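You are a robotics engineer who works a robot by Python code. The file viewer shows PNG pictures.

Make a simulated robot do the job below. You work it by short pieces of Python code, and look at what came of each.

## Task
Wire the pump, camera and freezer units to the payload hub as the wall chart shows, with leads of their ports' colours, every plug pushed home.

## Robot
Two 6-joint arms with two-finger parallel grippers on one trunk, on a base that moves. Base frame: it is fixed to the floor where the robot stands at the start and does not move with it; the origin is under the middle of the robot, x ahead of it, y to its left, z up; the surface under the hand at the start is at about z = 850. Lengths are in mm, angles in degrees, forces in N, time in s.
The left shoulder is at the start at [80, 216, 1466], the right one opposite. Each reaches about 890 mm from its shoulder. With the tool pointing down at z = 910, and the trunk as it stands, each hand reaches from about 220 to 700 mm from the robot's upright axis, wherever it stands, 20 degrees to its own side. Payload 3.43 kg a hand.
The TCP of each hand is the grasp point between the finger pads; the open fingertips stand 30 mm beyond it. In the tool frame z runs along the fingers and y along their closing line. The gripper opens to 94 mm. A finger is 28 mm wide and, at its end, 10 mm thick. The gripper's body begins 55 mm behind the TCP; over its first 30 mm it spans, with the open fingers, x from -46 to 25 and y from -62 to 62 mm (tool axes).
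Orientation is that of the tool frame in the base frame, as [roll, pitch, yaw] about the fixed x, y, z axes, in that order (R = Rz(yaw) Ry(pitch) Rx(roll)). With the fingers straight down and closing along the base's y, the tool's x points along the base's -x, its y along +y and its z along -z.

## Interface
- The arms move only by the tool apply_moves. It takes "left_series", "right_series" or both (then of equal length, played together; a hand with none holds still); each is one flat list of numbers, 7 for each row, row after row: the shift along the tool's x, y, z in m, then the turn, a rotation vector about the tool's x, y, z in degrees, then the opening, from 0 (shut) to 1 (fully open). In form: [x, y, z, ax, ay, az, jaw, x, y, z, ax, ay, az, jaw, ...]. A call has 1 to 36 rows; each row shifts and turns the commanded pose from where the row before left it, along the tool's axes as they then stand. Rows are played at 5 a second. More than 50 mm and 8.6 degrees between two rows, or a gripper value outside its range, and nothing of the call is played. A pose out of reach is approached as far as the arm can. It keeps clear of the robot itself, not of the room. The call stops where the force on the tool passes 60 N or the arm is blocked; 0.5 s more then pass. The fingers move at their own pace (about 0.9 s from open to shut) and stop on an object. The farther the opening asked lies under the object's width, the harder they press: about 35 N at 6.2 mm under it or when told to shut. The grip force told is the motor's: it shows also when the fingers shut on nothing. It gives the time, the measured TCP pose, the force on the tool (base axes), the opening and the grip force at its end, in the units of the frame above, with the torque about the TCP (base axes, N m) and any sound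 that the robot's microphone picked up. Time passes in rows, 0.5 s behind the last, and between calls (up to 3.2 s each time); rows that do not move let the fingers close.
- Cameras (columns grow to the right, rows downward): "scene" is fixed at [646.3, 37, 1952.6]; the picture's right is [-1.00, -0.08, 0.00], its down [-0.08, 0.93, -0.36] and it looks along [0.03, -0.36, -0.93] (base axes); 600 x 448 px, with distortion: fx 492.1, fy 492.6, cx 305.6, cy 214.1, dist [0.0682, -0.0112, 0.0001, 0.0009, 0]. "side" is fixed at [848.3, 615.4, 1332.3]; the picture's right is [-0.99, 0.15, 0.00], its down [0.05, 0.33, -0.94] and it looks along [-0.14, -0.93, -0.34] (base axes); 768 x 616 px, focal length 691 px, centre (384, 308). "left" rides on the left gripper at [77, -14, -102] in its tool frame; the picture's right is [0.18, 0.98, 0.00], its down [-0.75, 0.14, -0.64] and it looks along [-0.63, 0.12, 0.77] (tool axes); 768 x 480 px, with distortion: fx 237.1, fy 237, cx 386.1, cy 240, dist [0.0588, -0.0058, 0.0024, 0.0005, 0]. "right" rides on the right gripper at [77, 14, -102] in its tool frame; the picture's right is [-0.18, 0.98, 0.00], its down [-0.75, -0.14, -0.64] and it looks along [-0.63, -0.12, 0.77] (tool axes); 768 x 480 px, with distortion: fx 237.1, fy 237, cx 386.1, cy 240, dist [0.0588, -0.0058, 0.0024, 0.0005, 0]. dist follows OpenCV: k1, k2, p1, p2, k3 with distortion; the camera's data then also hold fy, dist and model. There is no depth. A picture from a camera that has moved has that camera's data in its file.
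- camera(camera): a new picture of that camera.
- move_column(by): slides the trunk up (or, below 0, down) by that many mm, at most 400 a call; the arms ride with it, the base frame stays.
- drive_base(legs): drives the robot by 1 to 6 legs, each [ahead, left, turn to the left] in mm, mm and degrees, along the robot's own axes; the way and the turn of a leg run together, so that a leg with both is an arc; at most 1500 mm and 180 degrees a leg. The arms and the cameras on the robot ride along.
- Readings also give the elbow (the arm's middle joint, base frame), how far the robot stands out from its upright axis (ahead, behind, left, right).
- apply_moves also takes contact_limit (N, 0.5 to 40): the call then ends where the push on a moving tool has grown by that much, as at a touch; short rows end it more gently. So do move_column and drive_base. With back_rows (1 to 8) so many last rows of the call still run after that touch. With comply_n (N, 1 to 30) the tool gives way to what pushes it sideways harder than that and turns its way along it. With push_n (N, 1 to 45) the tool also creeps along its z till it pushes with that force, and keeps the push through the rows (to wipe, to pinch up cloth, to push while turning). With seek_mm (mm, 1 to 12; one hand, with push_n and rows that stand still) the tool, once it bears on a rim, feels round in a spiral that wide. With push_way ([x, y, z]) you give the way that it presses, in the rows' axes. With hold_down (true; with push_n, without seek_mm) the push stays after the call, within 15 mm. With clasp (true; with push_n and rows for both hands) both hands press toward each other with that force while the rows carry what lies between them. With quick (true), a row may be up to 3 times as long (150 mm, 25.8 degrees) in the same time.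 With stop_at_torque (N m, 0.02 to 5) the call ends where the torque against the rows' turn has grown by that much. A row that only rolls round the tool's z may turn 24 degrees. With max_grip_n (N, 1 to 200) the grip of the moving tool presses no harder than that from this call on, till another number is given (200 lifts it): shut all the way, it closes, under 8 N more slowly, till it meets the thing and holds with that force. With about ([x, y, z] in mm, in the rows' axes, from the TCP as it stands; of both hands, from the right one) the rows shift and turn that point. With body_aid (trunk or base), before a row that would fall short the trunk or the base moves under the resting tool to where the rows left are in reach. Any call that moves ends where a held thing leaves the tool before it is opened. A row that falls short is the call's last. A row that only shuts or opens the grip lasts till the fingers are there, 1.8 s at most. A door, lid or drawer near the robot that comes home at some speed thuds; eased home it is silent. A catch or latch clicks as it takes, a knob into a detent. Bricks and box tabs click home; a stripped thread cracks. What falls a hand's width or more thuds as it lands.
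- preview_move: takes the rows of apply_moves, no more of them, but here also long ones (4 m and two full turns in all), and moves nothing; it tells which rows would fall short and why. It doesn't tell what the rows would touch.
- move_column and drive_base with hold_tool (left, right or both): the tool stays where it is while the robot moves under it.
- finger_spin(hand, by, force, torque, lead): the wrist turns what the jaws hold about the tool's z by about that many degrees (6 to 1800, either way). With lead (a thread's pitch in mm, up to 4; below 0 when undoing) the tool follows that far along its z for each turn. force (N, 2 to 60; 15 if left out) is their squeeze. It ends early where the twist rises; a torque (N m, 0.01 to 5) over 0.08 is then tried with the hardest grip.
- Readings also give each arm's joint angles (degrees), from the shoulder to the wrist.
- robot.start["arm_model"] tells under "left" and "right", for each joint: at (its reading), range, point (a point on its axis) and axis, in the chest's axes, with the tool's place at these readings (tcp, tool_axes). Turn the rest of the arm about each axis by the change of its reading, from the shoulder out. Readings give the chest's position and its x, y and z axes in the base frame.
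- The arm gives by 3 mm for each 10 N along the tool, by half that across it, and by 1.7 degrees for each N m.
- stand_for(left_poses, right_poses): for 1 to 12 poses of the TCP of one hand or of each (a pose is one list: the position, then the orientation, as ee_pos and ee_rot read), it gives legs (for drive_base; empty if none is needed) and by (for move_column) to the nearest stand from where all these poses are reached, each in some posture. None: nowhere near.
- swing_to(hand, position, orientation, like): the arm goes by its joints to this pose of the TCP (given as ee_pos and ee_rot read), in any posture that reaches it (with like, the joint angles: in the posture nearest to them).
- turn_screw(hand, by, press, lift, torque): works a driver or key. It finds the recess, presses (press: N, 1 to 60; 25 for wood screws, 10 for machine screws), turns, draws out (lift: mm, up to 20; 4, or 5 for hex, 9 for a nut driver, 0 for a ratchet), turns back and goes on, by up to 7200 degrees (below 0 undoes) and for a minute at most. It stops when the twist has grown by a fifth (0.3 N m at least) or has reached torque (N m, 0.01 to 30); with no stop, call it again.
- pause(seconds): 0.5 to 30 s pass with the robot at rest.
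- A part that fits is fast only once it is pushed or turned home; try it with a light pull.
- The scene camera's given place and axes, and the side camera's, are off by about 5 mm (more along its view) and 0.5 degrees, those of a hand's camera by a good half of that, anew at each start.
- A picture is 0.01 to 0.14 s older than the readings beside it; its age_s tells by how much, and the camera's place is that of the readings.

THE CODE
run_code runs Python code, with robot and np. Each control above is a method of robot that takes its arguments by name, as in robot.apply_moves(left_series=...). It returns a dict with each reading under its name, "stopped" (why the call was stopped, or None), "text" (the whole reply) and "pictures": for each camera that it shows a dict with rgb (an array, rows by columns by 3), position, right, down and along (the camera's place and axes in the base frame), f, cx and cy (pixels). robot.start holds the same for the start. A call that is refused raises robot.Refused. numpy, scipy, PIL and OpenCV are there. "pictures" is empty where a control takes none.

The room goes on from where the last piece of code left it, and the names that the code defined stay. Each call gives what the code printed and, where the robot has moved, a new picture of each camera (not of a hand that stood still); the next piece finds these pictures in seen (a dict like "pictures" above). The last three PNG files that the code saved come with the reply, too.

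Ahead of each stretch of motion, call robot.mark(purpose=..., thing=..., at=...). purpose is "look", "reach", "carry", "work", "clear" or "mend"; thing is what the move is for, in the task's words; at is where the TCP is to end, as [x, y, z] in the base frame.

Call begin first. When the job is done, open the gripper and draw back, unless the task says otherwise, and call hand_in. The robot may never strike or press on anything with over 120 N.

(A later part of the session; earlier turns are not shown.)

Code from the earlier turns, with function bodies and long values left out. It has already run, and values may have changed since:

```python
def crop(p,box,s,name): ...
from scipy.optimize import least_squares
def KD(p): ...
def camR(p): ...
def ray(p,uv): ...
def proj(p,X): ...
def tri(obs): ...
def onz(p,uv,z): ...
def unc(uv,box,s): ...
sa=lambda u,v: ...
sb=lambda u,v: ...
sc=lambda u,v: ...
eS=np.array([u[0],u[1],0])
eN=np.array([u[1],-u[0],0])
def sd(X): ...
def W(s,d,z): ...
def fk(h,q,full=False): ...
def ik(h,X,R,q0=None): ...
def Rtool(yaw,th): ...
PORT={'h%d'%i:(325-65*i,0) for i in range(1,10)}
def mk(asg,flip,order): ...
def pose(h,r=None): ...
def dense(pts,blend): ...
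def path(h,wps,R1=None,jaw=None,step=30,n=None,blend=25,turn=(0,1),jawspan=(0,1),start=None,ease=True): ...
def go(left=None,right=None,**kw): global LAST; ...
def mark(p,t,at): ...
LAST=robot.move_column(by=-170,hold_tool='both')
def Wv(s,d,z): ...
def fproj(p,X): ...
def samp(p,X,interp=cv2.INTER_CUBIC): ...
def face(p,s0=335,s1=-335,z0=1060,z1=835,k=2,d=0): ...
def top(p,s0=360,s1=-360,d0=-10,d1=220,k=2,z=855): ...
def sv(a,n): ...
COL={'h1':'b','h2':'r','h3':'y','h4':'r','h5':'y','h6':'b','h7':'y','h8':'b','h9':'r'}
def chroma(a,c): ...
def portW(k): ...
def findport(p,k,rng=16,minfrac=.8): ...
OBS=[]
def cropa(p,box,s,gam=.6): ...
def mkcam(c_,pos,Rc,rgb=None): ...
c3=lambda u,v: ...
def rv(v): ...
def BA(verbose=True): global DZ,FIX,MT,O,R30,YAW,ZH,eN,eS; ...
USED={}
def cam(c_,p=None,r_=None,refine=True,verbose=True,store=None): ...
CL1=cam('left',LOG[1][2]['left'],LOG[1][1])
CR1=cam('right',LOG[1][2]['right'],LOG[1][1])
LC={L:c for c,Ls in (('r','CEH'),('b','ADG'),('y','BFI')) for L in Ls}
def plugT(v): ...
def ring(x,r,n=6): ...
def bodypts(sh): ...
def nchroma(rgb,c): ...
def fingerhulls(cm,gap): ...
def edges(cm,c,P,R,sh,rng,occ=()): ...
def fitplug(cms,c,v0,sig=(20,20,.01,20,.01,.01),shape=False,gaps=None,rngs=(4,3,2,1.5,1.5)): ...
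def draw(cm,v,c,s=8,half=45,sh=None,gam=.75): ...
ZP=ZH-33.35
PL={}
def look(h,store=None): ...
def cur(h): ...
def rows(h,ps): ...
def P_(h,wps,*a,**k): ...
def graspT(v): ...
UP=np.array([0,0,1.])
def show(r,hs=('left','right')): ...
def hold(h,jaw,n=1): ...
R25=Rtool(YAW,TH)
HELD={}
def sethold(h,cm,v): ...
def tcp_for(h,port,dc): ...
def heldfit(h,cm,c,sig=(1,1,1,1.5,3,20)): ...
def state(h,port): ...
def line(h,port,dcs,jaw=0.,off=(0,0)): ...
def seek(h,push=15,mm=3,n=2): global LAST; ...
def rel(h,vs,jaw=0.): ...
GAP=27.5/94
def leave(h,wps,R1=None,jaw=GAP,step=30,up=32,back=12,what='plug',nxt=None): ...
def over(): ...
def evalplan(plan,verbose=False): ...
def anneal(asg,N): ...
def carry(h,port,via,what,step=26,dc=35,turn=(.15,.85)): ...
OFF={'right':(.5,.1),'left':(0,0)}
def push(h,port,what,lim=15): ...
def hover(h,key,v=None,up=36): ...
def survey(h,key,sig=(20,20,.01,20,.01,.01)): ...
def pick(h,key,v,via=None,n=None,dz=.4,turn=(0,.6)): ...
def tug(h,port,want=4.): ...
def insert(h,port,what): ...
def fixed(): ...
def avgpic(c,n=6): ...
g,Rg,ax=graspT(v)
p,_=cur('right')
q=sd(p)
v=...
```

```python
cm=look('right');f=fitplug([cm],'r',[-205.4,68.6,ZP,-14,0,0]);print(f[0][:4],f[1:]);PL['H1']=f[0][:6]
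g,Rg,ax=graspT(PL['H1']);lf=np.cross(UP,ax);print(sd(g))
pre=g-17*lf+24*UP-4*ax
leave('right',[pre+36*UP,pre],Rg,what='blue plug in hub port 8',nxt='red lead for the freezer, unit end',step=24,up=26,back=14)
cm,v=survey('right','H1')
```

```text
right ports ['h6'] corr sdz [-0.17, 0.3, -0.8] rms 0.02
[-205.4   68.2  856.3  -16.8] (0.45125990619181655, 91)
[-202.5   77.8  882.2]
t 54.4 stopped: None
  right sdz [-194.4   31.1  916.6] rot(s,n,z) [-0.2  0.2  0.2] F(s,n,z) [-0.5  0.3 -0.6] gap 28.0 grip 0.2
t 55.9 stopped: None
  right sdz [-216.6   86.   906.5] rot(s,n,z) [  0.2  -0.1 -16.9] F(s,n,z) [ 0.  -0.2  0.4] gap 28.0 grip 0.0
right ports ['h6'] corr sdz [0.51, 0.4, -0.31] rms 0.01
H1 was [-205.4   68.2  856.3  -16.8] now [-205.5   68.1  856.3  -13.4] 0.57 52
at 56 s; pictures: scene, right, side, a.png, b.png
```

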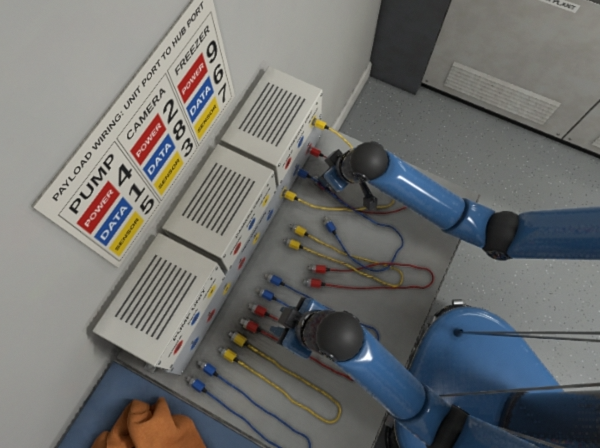

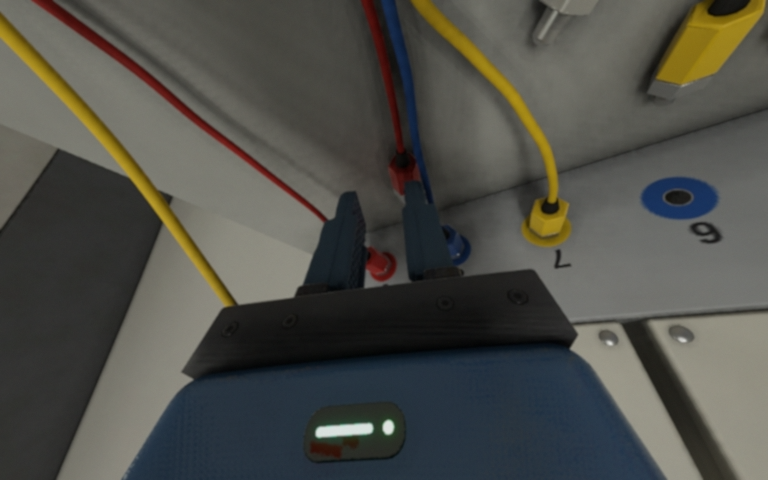

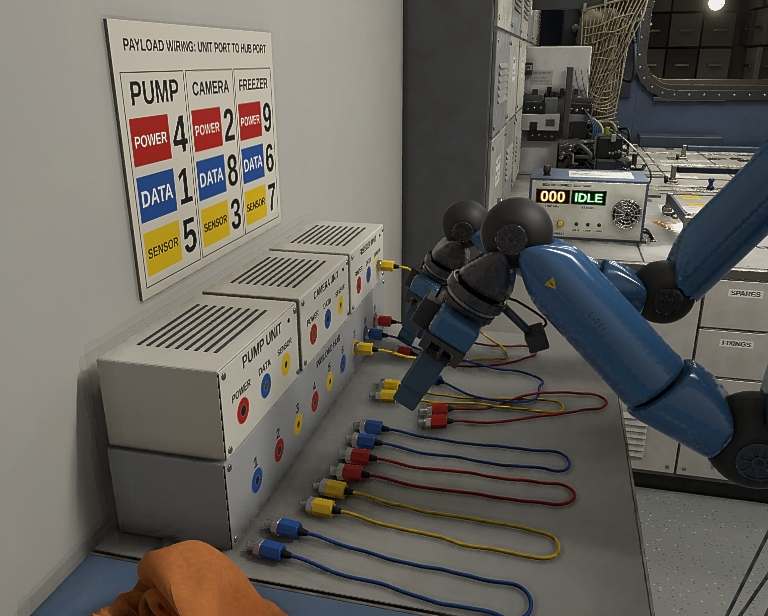

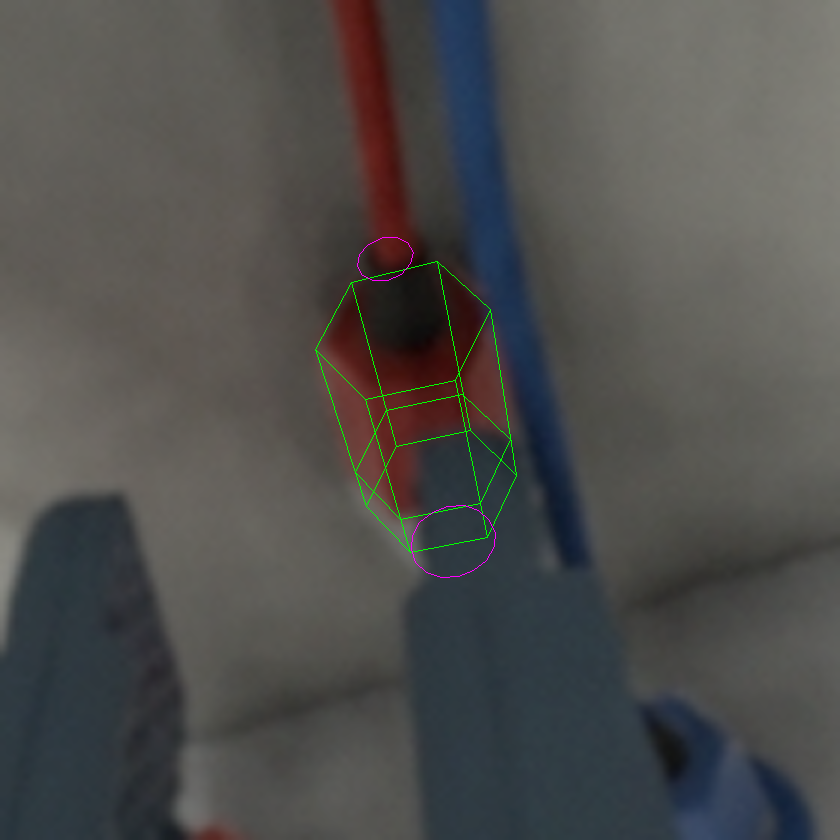

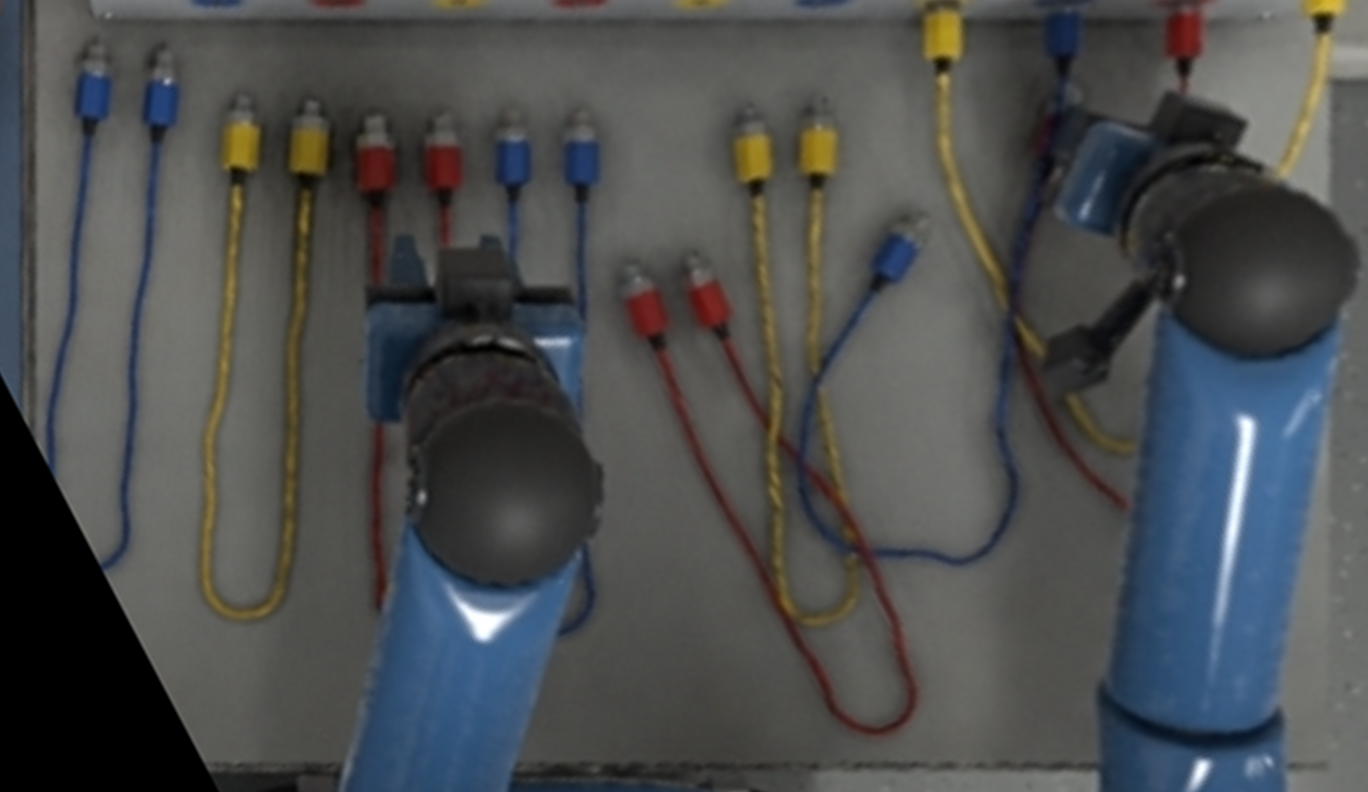

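```python
v=np.array([-205.5,68.2,ZP,-15.5,0,0]);g,Rg,ax=graspT(v);lf=np.cross(UP,ax)
cm=pick('right','H1',v,via=[g-14*lf+19*UP-5*ax,g+19*UP-5*ax,g+8*UP-3*ax],n=6)
sv(cropa(cm,(300,120,480,300),5,.7),'c.png')
```

```text
t 58.0 stopped: None
  right sdz [-203.7   78.4  883.3] rot(s,n,z) [ -0.1  -0.1 -15.5] F(s,n,z) [-0.5 -1.   2. ] gap 18.0 grip 35.1
right ports ['h6'] corr sdz [0.73, 0.45, -0.32] rms 0.01
lateral offset before closing 0.5
in hand (s,n,z) [ -0.   10.9 -26.7]
at 58 s; pictures: scene, right, side, c.png
```

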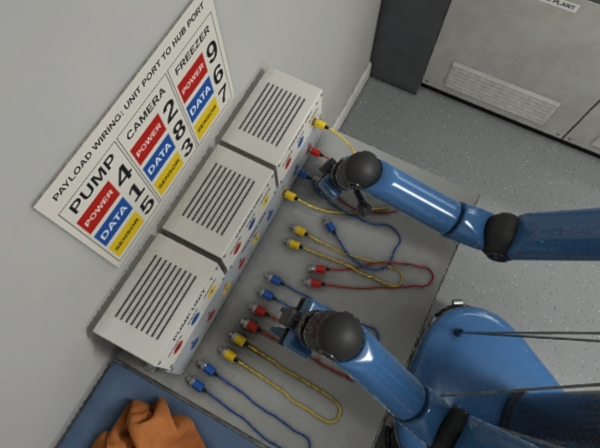

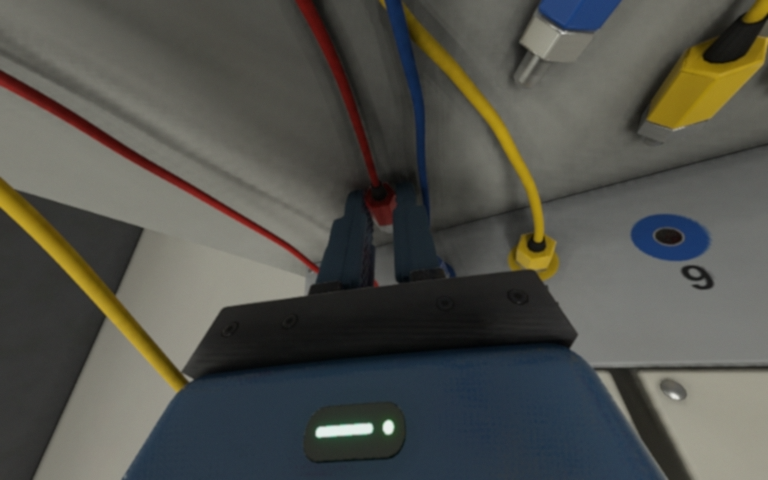

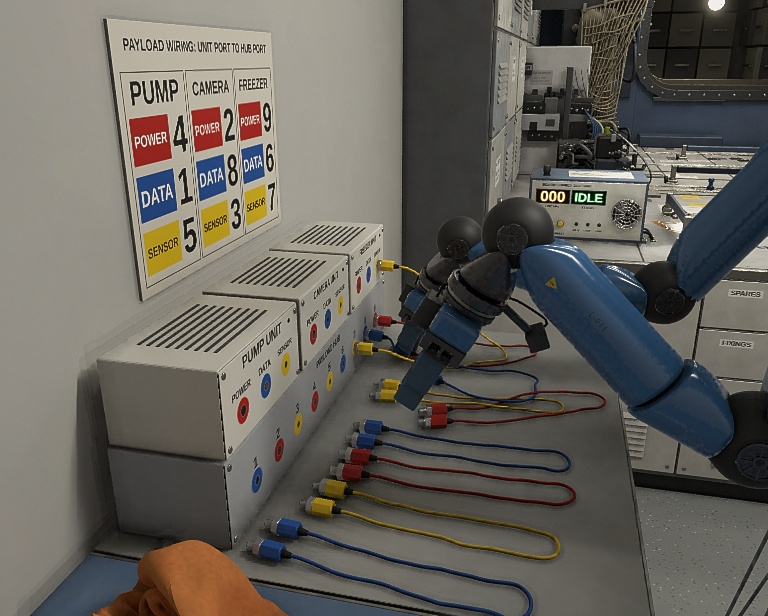

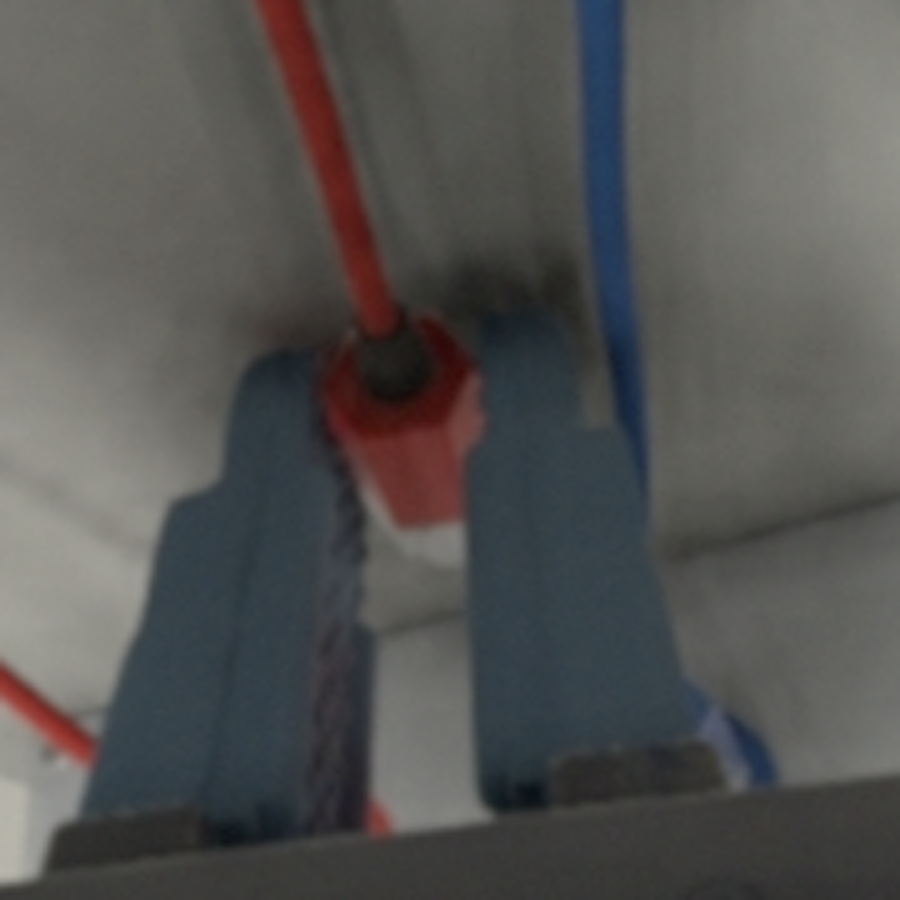

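```python
def cam(c_,p=None,r_=None,refine=True,verbose=True,store=None):
    p=p or seen[c_];r_=r_ or LAST
    if c_ in FIX: return mkcam(c_,*FIX[c_],p['rgb'])
    pp,R=pose(c_,r_);t,Rc=MT[c_];cm=mkcam(c_,pp+R@t,Rc@R.T,p['rgb']);cm['tcp']=pp;cm['R']=R;cm['obs']={}
    if not refine: return cm
    o={};wt=[]
    for k in PORT:
        f=findport(cm,k,rng=4,minfrac=.45)
        if f and f[1][3]<.2 and abs(f[1][2]-14)<.3 and np.hypot(*f[1][:2])<4.5: o[k]=f[0];wt.append(.2 if f[1][4]>60 else .4)
    if o:
        X=np.array([portW(k) for k in o]);uv=np.array(list(o.values()));wt=np.array(wt)[:,None]
        def mkc(x): R2=rv(x[3:])@R;return mkcam(c_,pp+x[:3]+R2@t,Rc@R2.T,p['rgb']),R2
        f=least_squares(lambda x:np.r_[((fproj(mkc(x)[0],X)-uv)/wt).ravel(),x[:3]/.9,x[3:]/.08],np.zeros(6),loss='soft_l1',f_scale=2)
        cm,R2=mkc(f.x);cm['tcp']=pp+f.x[:3];cm['R']=R2;cm['obs']=o
        if verbose: print(c_,'ports',list(o),'corr sdz',np.round([f.x[:3]@eS,-f.x[:3]@eN,f.x[2]],2).tolist(),'rms %.2f'%(np.sqrt((f.fun[:-6]**2).mean())*.2))
        o={k:o[k] for k,w in zip(o,wt) if w<.3}
    if store: OBS.append([store,c_,p,r_,o])
    return cm
p,_=cur('right');q=sd(p)
cm,v0,v=carry('right','fP',[W(q[0]-6,q[1]+12,q[2]+55),W(-185,82,1000),tcp_for('right','fP',52)],'red lead to the freezer power port',step=24,turn=(.3,.85))
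sv(over(),'b.png')
```

```text
t 60.4 stopped: None
  right sdz [-161.7   44.1 1014.5] rot(s,n,z) [0.1 0.2 0.2] F(s,n,z) [-0.7  0.5  0.3] gap 18.0 grip 34.8
right ports ['h4', 'h5', 'h6', 'cP', 'cD', 'cS', 'fS'] corr sdz [-0.91, 0.27, 0.16] rms 0.12
expected [-162.5   33.6  987.9    0.1   -0.1    0. ] fit [-162.5   33.3  988.2    3.2   -1.5    2.6] 0.22 31
port [-160.    -0.   987.7]
at 60 s; pictures: scene, right, side, a.png, b.png
```

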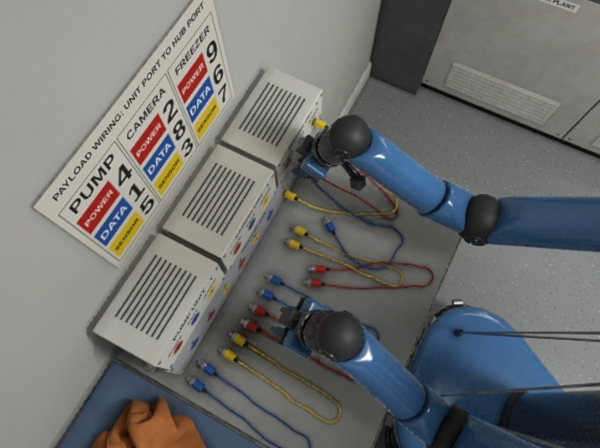

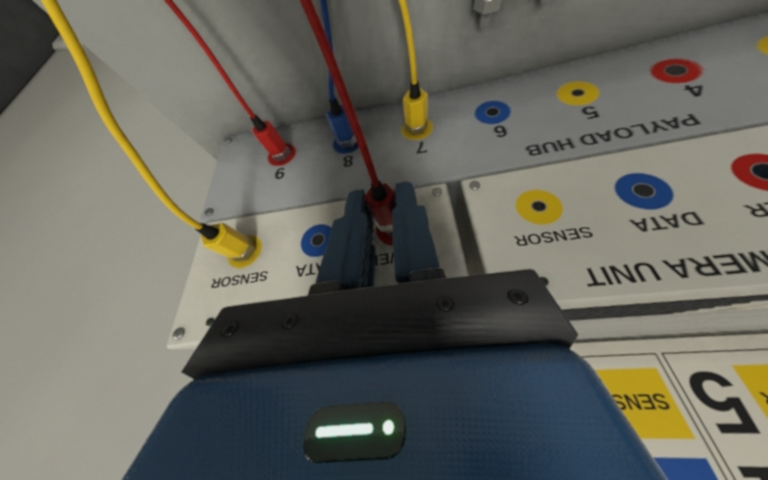

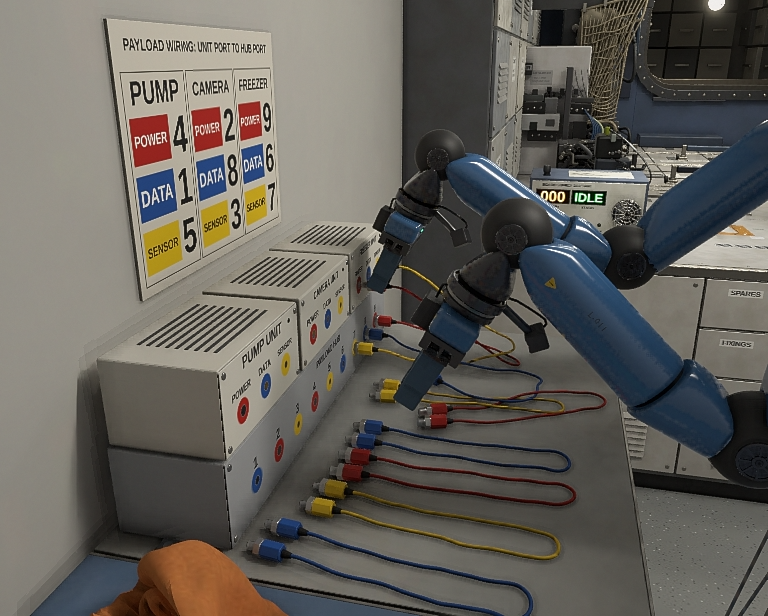

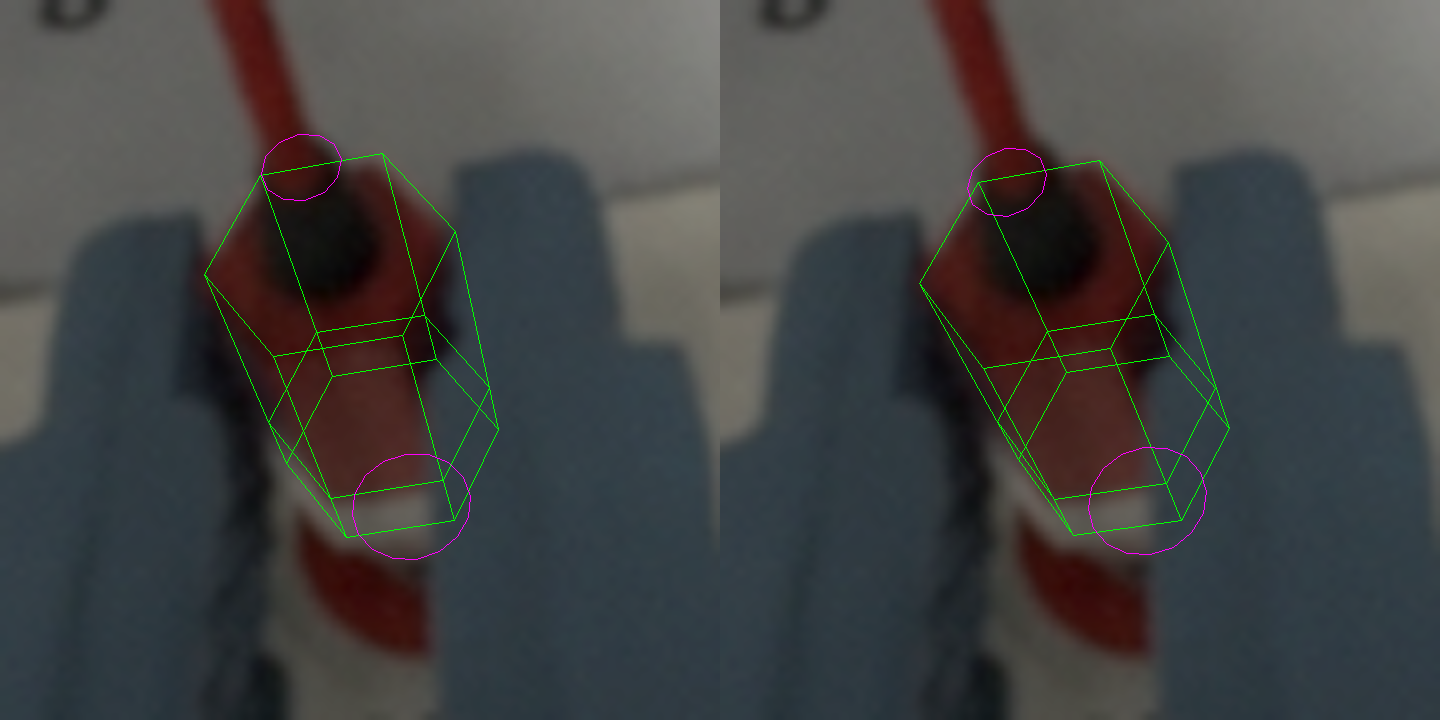

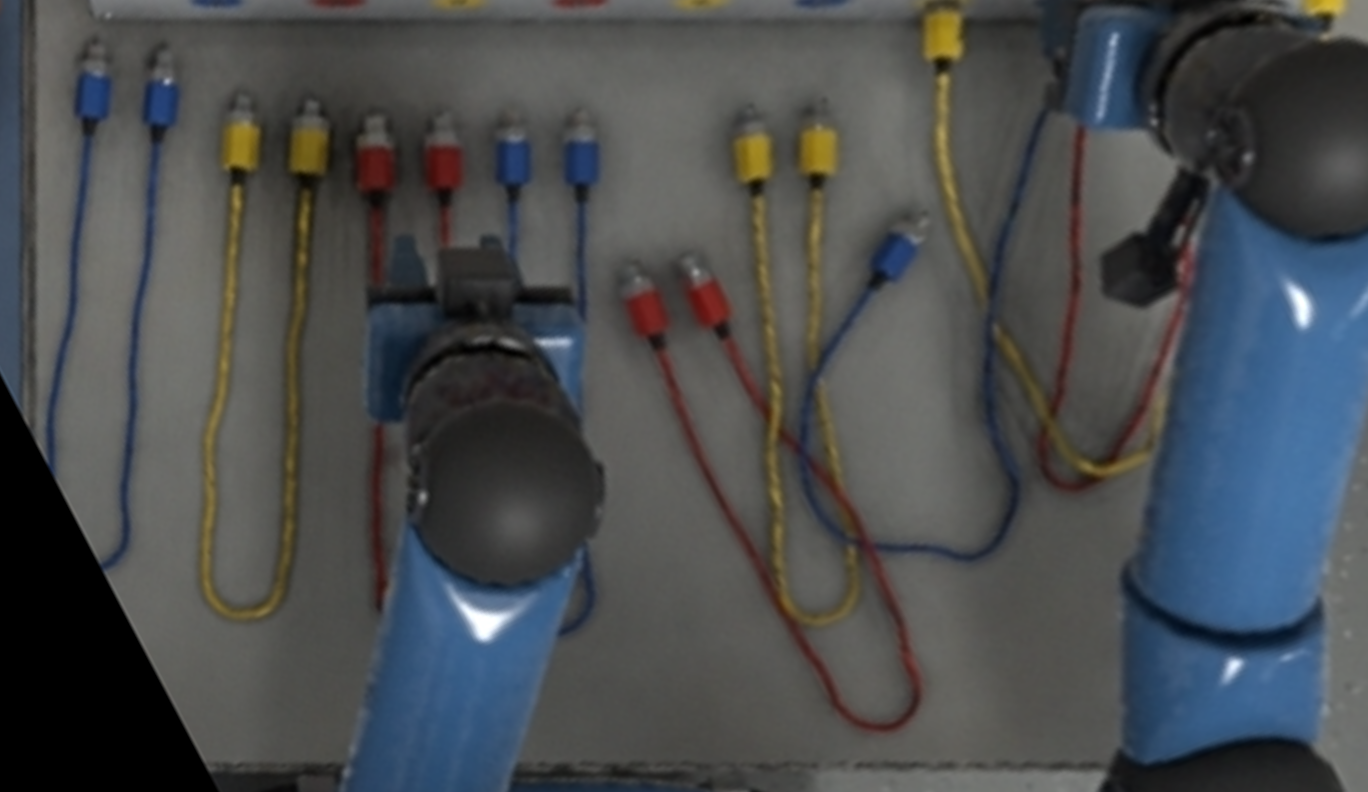

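```python
def push(h,port,what,lim=15):
    USED[port]=1;mark('work',what,tcp_for(h,port,18.7))
    go(**{h:line(h,port,[31.5,30,27,24,21,18,15,12.5,11],off=OFF[h])},contact_limit=lim)
    cm,q=state(h,port);sv(draw(cm,[*sd(cm['tcp']+cm['R']@HELD[h]),0,0,0],COL[port]),'a.png');return cm,q
ok=insert('right','fP','red plug into the freezer power port')
ct=avgpic('scene')
for k,v0 in (('E1',[21,163,ZP,20,0,0]),('E2',[-12,159,ZP,24,0,0]),('G1',[-117,134,ZP,-38,0,0]),('F1',PL['F1']),('F2',PL['F2'])):
    f=fitplug([ct],LC[k[0]],v0);print(k,f[0][:4],f[1:]);PL[k]=f[0][:6]
sv(top(ct,s0=100,s1=-220,d0=40,d1=420,k=3.2,z=853),'b.png')
```

```text
t 62.7 stopped: stopped in row 9 (right hand): the force on the tool changed by as much as was asked; the commanded pose now lies on the row's line, as far along as the tool got
  right sdz [-159.9   29.8 1014.2] rot(s,n,z) [ 0.6  0.2 -0.1] F(s,n,z) [-1.5 -6.3  2.4] gap 18.0 grip 35.0
   ['heard: snap', "stopped in row 9 (right hand): the force on the tool changed by as much as was asked; the commanded pose now lies on the row's line, as far along as the tool got"]
right ports ['h4', 'h5', 'h6', 'cD', 'cS', 'fD'] corr sdz [0.6, -0.01, 0.44] rms 0.08
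plug centre rel. port (s,d,z) [ 0.7 19.2  0.2]
t 63.5 stopped: None
  right sdz [-159.    29.2 1013.7] rot(s,n,z) [-0.7 -0.4 -0.3] F(s,n,z) [-2.   7.9  0.1] gap 18.0 grip 35.5
right ports ['h4', 'h5', 'h6', 'cD', 'cS'] corr sdz [0.06, 1.26, 0.33] rms 0.06
plug centre rel. port (s,d,z) [ 0.9 19.3 -0.2]
pull 7.9 N, moved 0.7 mm HOLDS
E1 [ 21.1 164.2 856.3  19.4] (0.07816264067775322, 19)
E2 [-12.7 159.1 856.3  25.9] (0.12811996836619338, 19)
G1 [-114.1  134.1  856.3  -35.4] (0.22498920938526037, 19)
F1 [-37.5  78.5 856.3   4.4] (0.254384659729439, 19)
F2 [-72.7  75.  856.3  -0.2] (0.21521323950904728, 19)
at 64 s; pictures: scene, right, side, a.png, b.png
```

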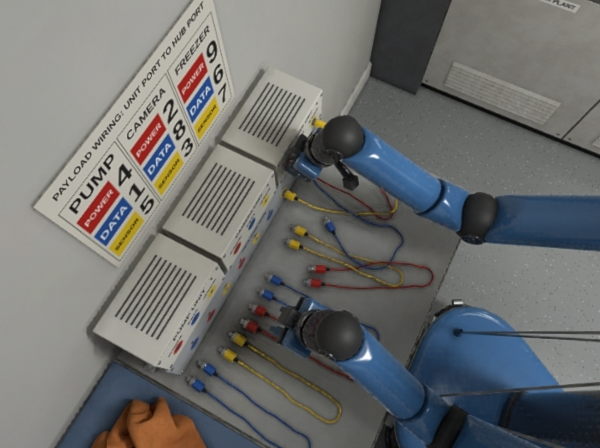

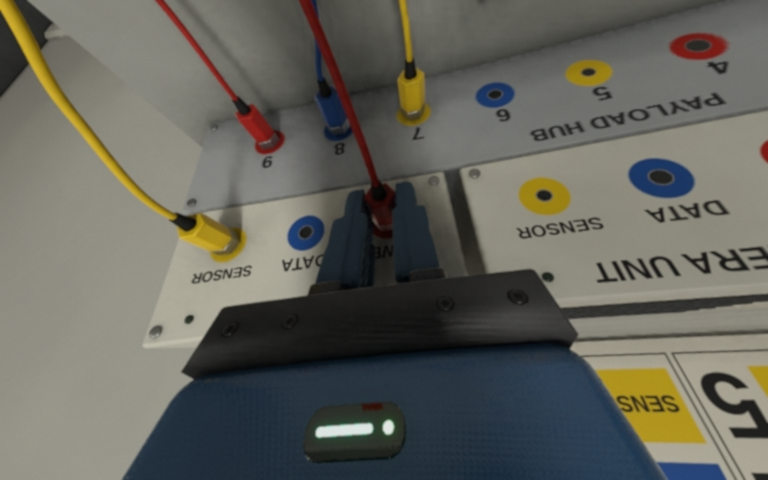

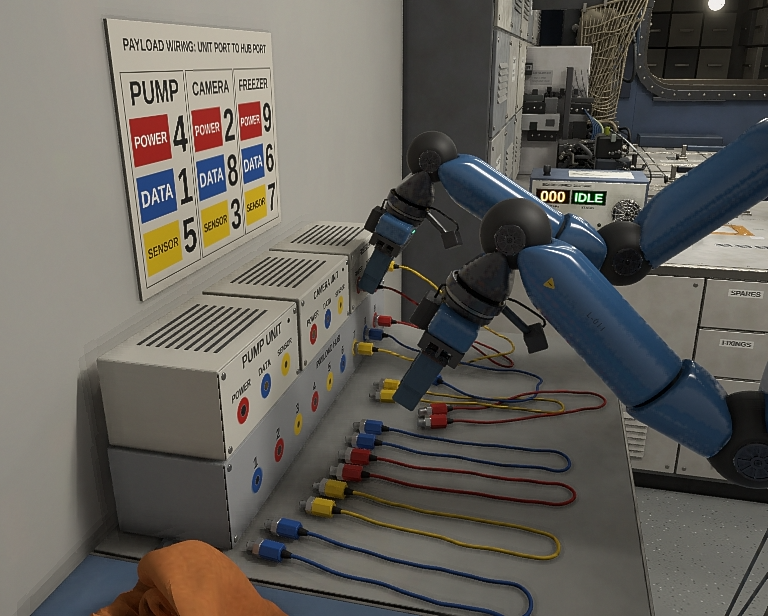

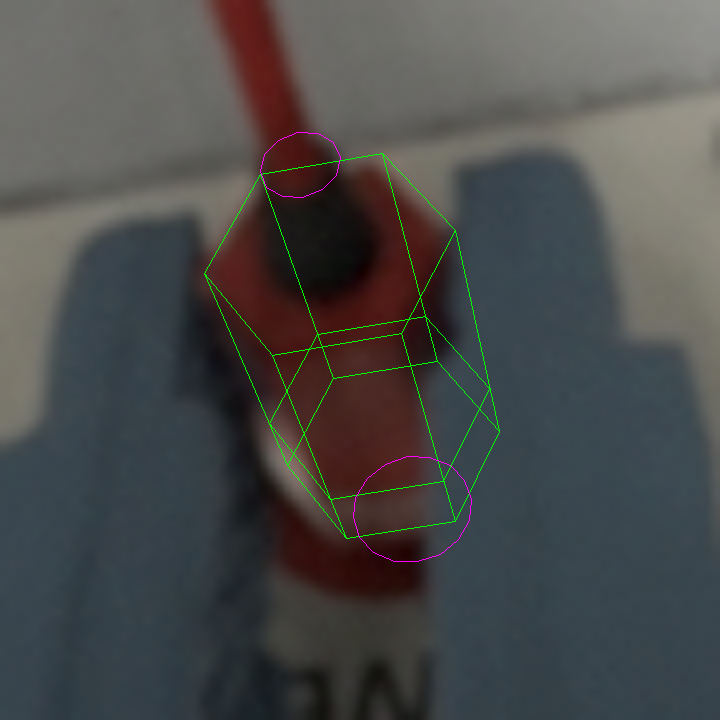

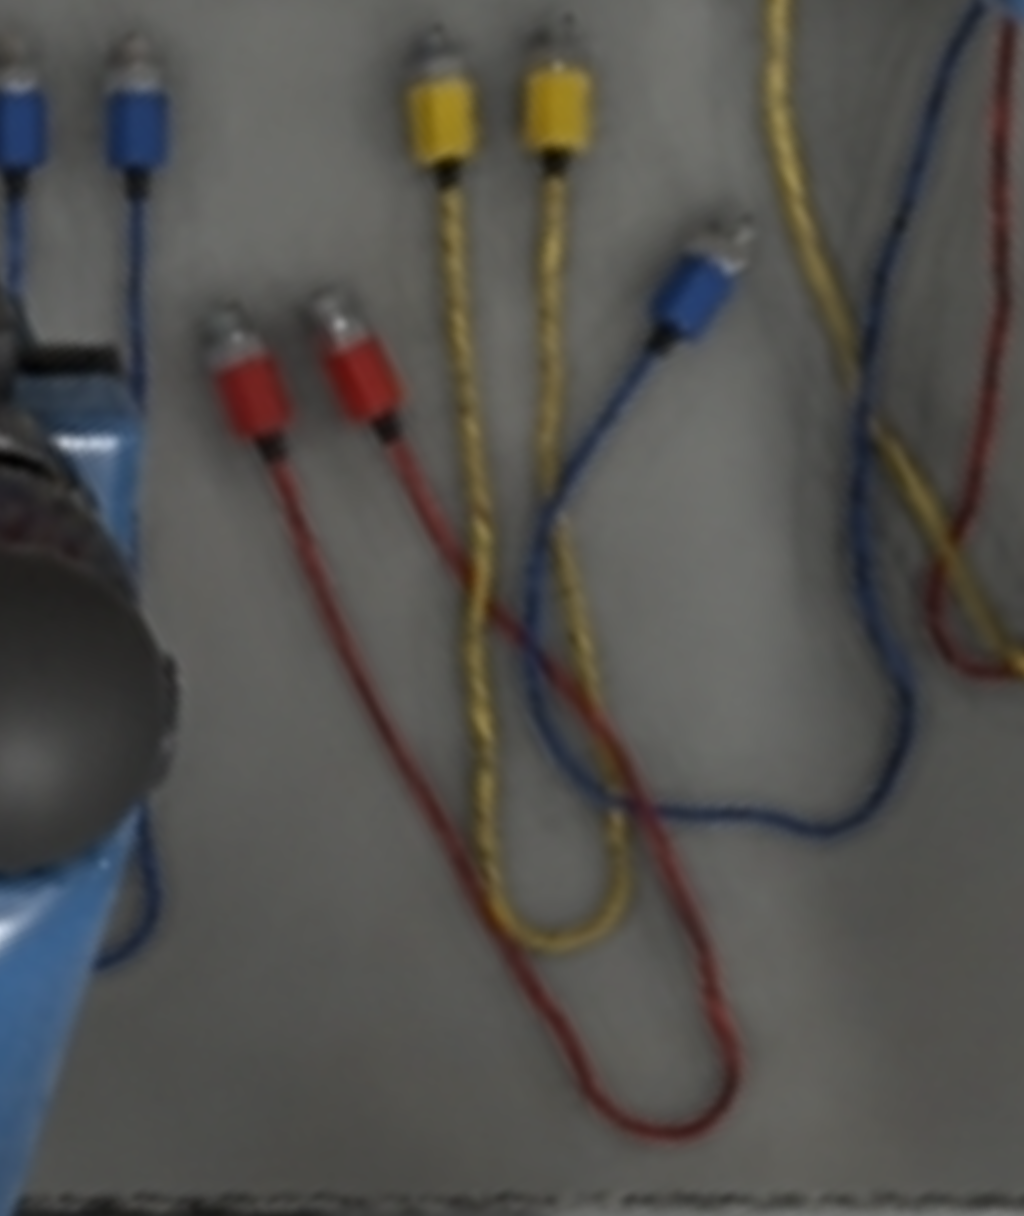

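```python
def tug(h,port,want=3.5):
    F=np.array(LAST[h+'_force']);d0=sd(cur(h)[0])[1]
    v_=-((want-F@eN)/2.1+.5)*eN+np.clip(F@eS/5,-.8,.8)*eS+np.clip(F[2]/6,-.5,.5)*UP
    go(**{h:rel(h,[v_*.6,v_,v_,v_])})
    cm,q=state(h,port);Fn=np.array(LAST[h+'_force'])@eN;mv=sd(cur(h)[0])[1]-d0
    ok=Fn>2.0 and mv<1.3;print('pull %.1f N, moved %.1f mm'%(Fn,mv),'HOLDS' if ok else 'CHECK');return ok
def leave(h,wps,R1=None,jaw=GAP,step=30,up=32,back=12,what='plug',nxt=None,other=None,turn=(.3,1)):
    p,R=cur(h)
    mark('clear',what,p+up*UP-back*eN)
    go(**{h:[(p+1.5*eN,R,GAP)]})
    p,R=cur(h)
    if nxt: mark('reach',nxt,wps[-1])
    a={h:P_(h,[p+up*UP-back*eN]+list(wps),R1,jaw,step=step,turn=turn,jawspan=(.3,1))}
    if other:
        o='left' if h=='right' else 'right';n=len(a[h]);m=max(2,int(n*other[2]))
        ps=P_(o,other[0],other[1],GAP,n=m);a[o]=ps+[ps[-1]]*(n-m)
    go(**a)
def chest(X,R):
    C=np.array(LAST['chest axes']);return C@(X-np.array(LAST['chest position'])),C@R
for k,v in (('D2',PL['D2']),('D1',[92,80,ZP,-25,0,0]),('D1',[92,80,ZP,-10,0,0])):
    g,Rg,ax=graspT(v);print(k,ik('right',*chest(g,Rg),LAST['right_joint angles']))
hp,Rg=hover('right','D2')
leave('right',[W(-90,85,1035),W(30,100,975),hp],Rg,what='red plug in the freezer power port',nxt='blue lead for the freezer, hub end',step=36,other=([W(300,150,975)],R25,.65))
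cm,v=survey('right','D2')
```

```text
D2 (array([-30.2,  39.7,   0. ,  62.3, -12.7, -80.3,  30.5]), np.float64(5.283198548101725e-12))
D1 (array([-35.5,  52.3,   0. ,  38.4, -22.1, -78.5,  62.6]), np.float64(5.987750093599977e-13))
D1 (array([-34.1,  46.3,   0. ,  49.9, -17.5, -78.2,  44.9]), np.float64(2.667986628204004e-13))
t 64.2 stopped: None
  right sdz [-158.4   33.7 1015.5] rot(s,n,z) [-0.2 -0.1 -0.2] F(s,n,z) [ 0.2  0.1 -0.6] gap 27.7 grip 0.1
t 67.0 stopped: None
  left sdz [300.8 150.1 974.7] rot(s,n,z) [ 0.1  0.1 -0.1] F(s,n,z) [-0.6  0.1  0.8] gap 27.9 grip 0.1
  right sdz [ 58.6  98.1 917.7] rot(s,n,z) [-0.1 -0.  -0.3] F(s,n,z) [-0.1  0.1  0.8] gap 27.7 grip 0.0
right ports ['h1', 'h2', 'h3', 'h6', 'pD', 'fD'] corr sdz [-0.65, 0.67, -0.98] rms 0.06
D2 was [ 58.2  82.  856.3  -0.7] now [ 58.2  82.4 856.3   0.1] 0.3 76
at 67 s; pictures: scene, right, left, side, a.png, b.png
```

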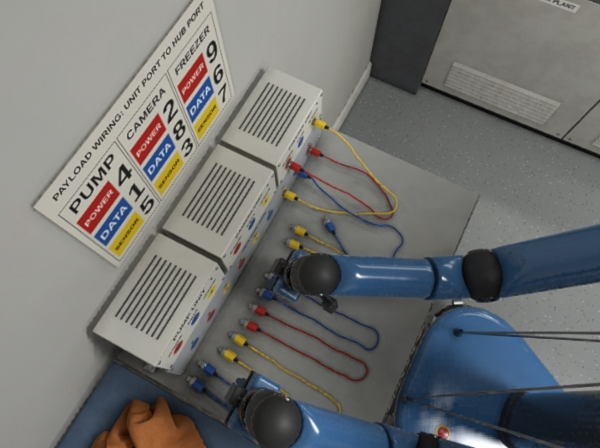

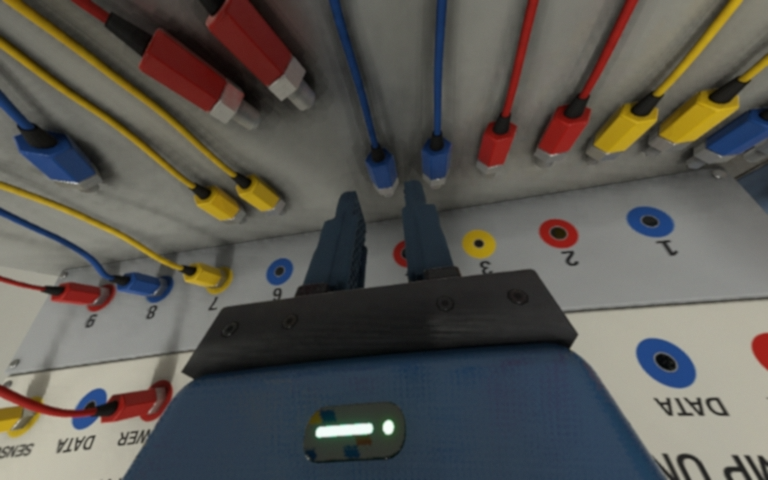

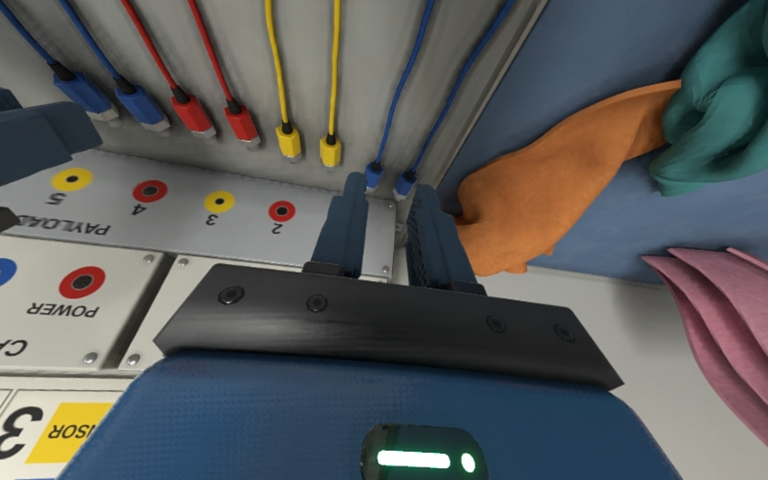

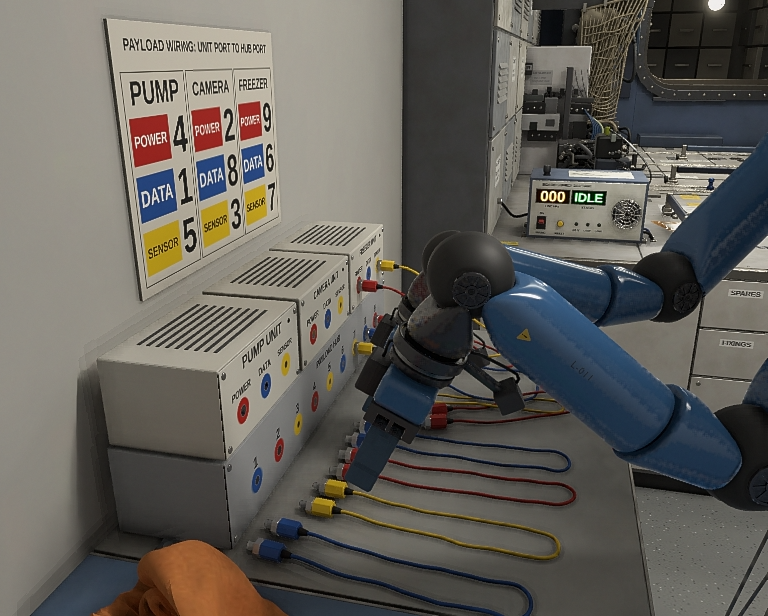

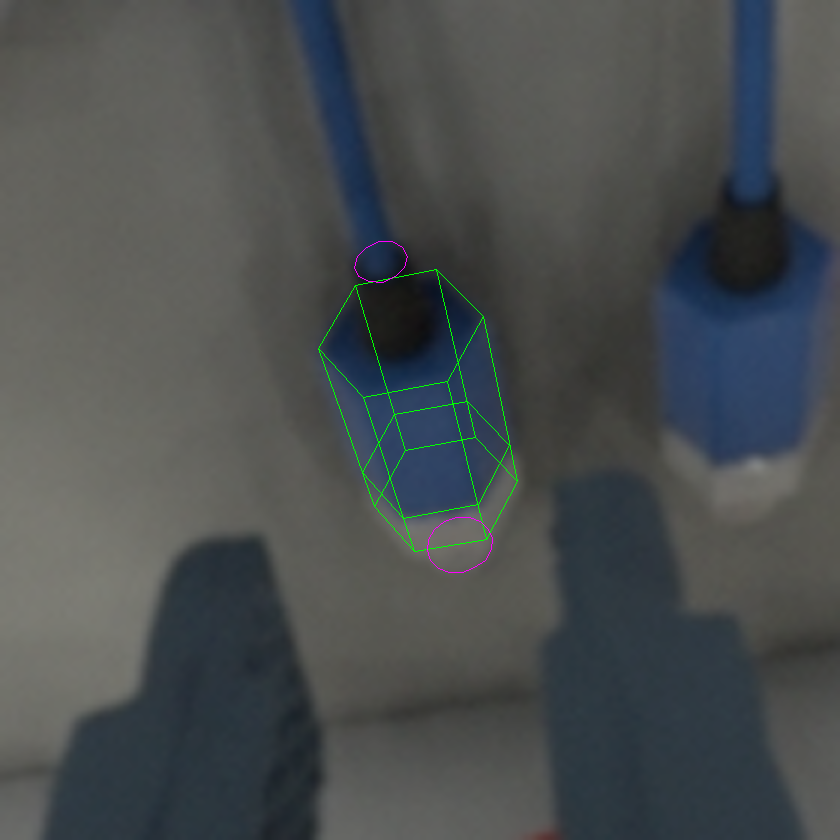

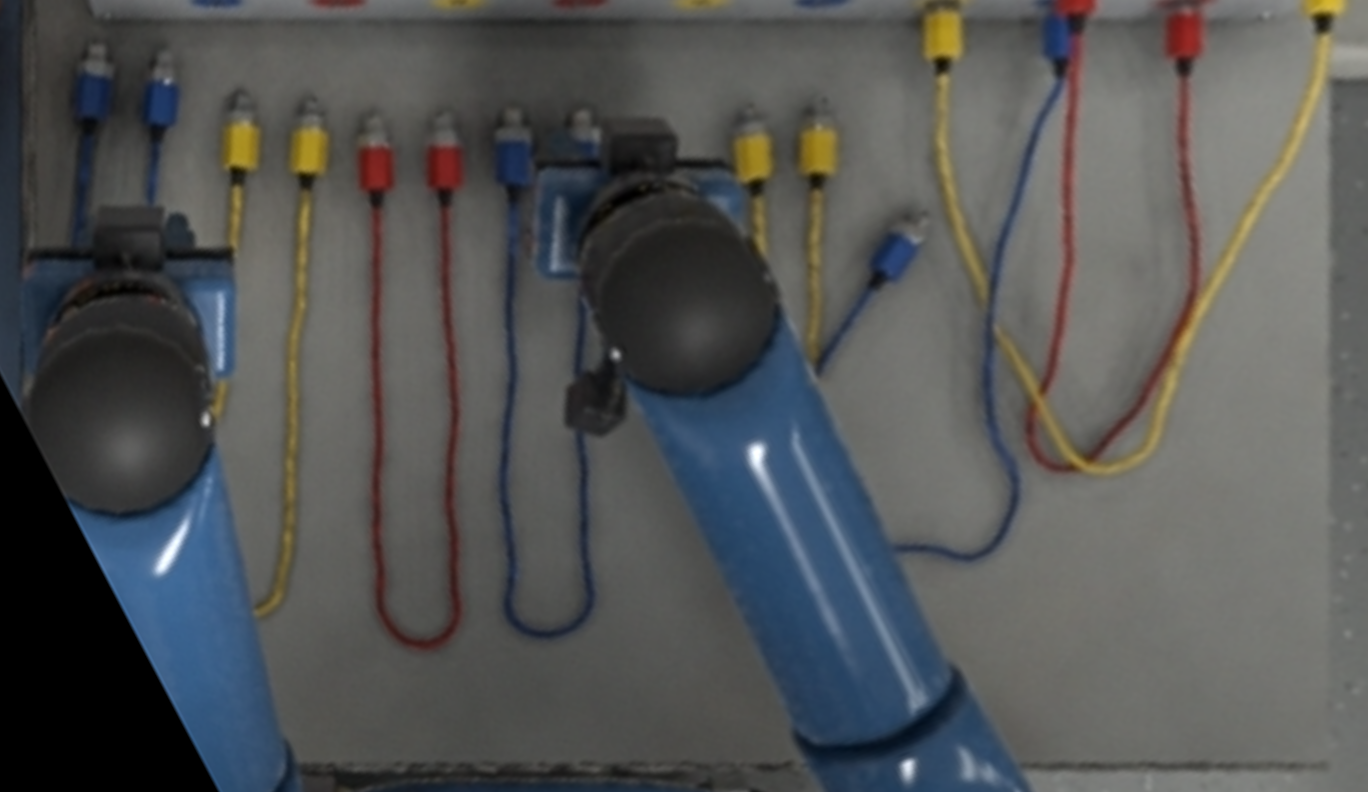

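```python
cm=pick('right','D2',v)
p,_=cur('right');q=sd(p)
cm,v0,v=carry('right','h6',[W(q[0]-3,q[1]-3,q[2]+72),W(-55,72,955),tcp_for('right','h6',50)+2*UP],'blue lead to hub port 6',step=28)
sv(over(),'b.png')
```

```text
t 68.6 stopped: None
  right sdz [ 58.8  90.7 883.2] rot(s,n,z) [0.3 0.3 0.1] F(s,n,z) [ 0.2 -1.   1. ] gap 17.9 grip 35.1
right ports ['h1', 'h2', 'pD'] corr sdz [-1.7, 1.09, -0.12] rms 0.06
lateral offset before closing 0.9
in hand (s,n,z) [  0.    9.6 -26.7]
t 71.2 stopped: None
  right sdz [-64.8  44.3 915.1] rot(s,n,z) [-0.1 -0.1 -0.3] F(s,n,z) [-0.3 -1.  -0.1] gap 18.0 grip 35.0
right ports ['h3', 'h4', 'h5', 'cP'] corr sdz [0.49, 0.32, 0.23] rms 0.06
expected [-64.4  35.  888.6  -0.3   0.1   0. ] fit [-64.3  34.4 888.9   0.4  -2.7  -5.3] 0.27 28
port [-65.    0.  889.7]
at 71 s; pictures: scene, right, side, a.png, b.png
```

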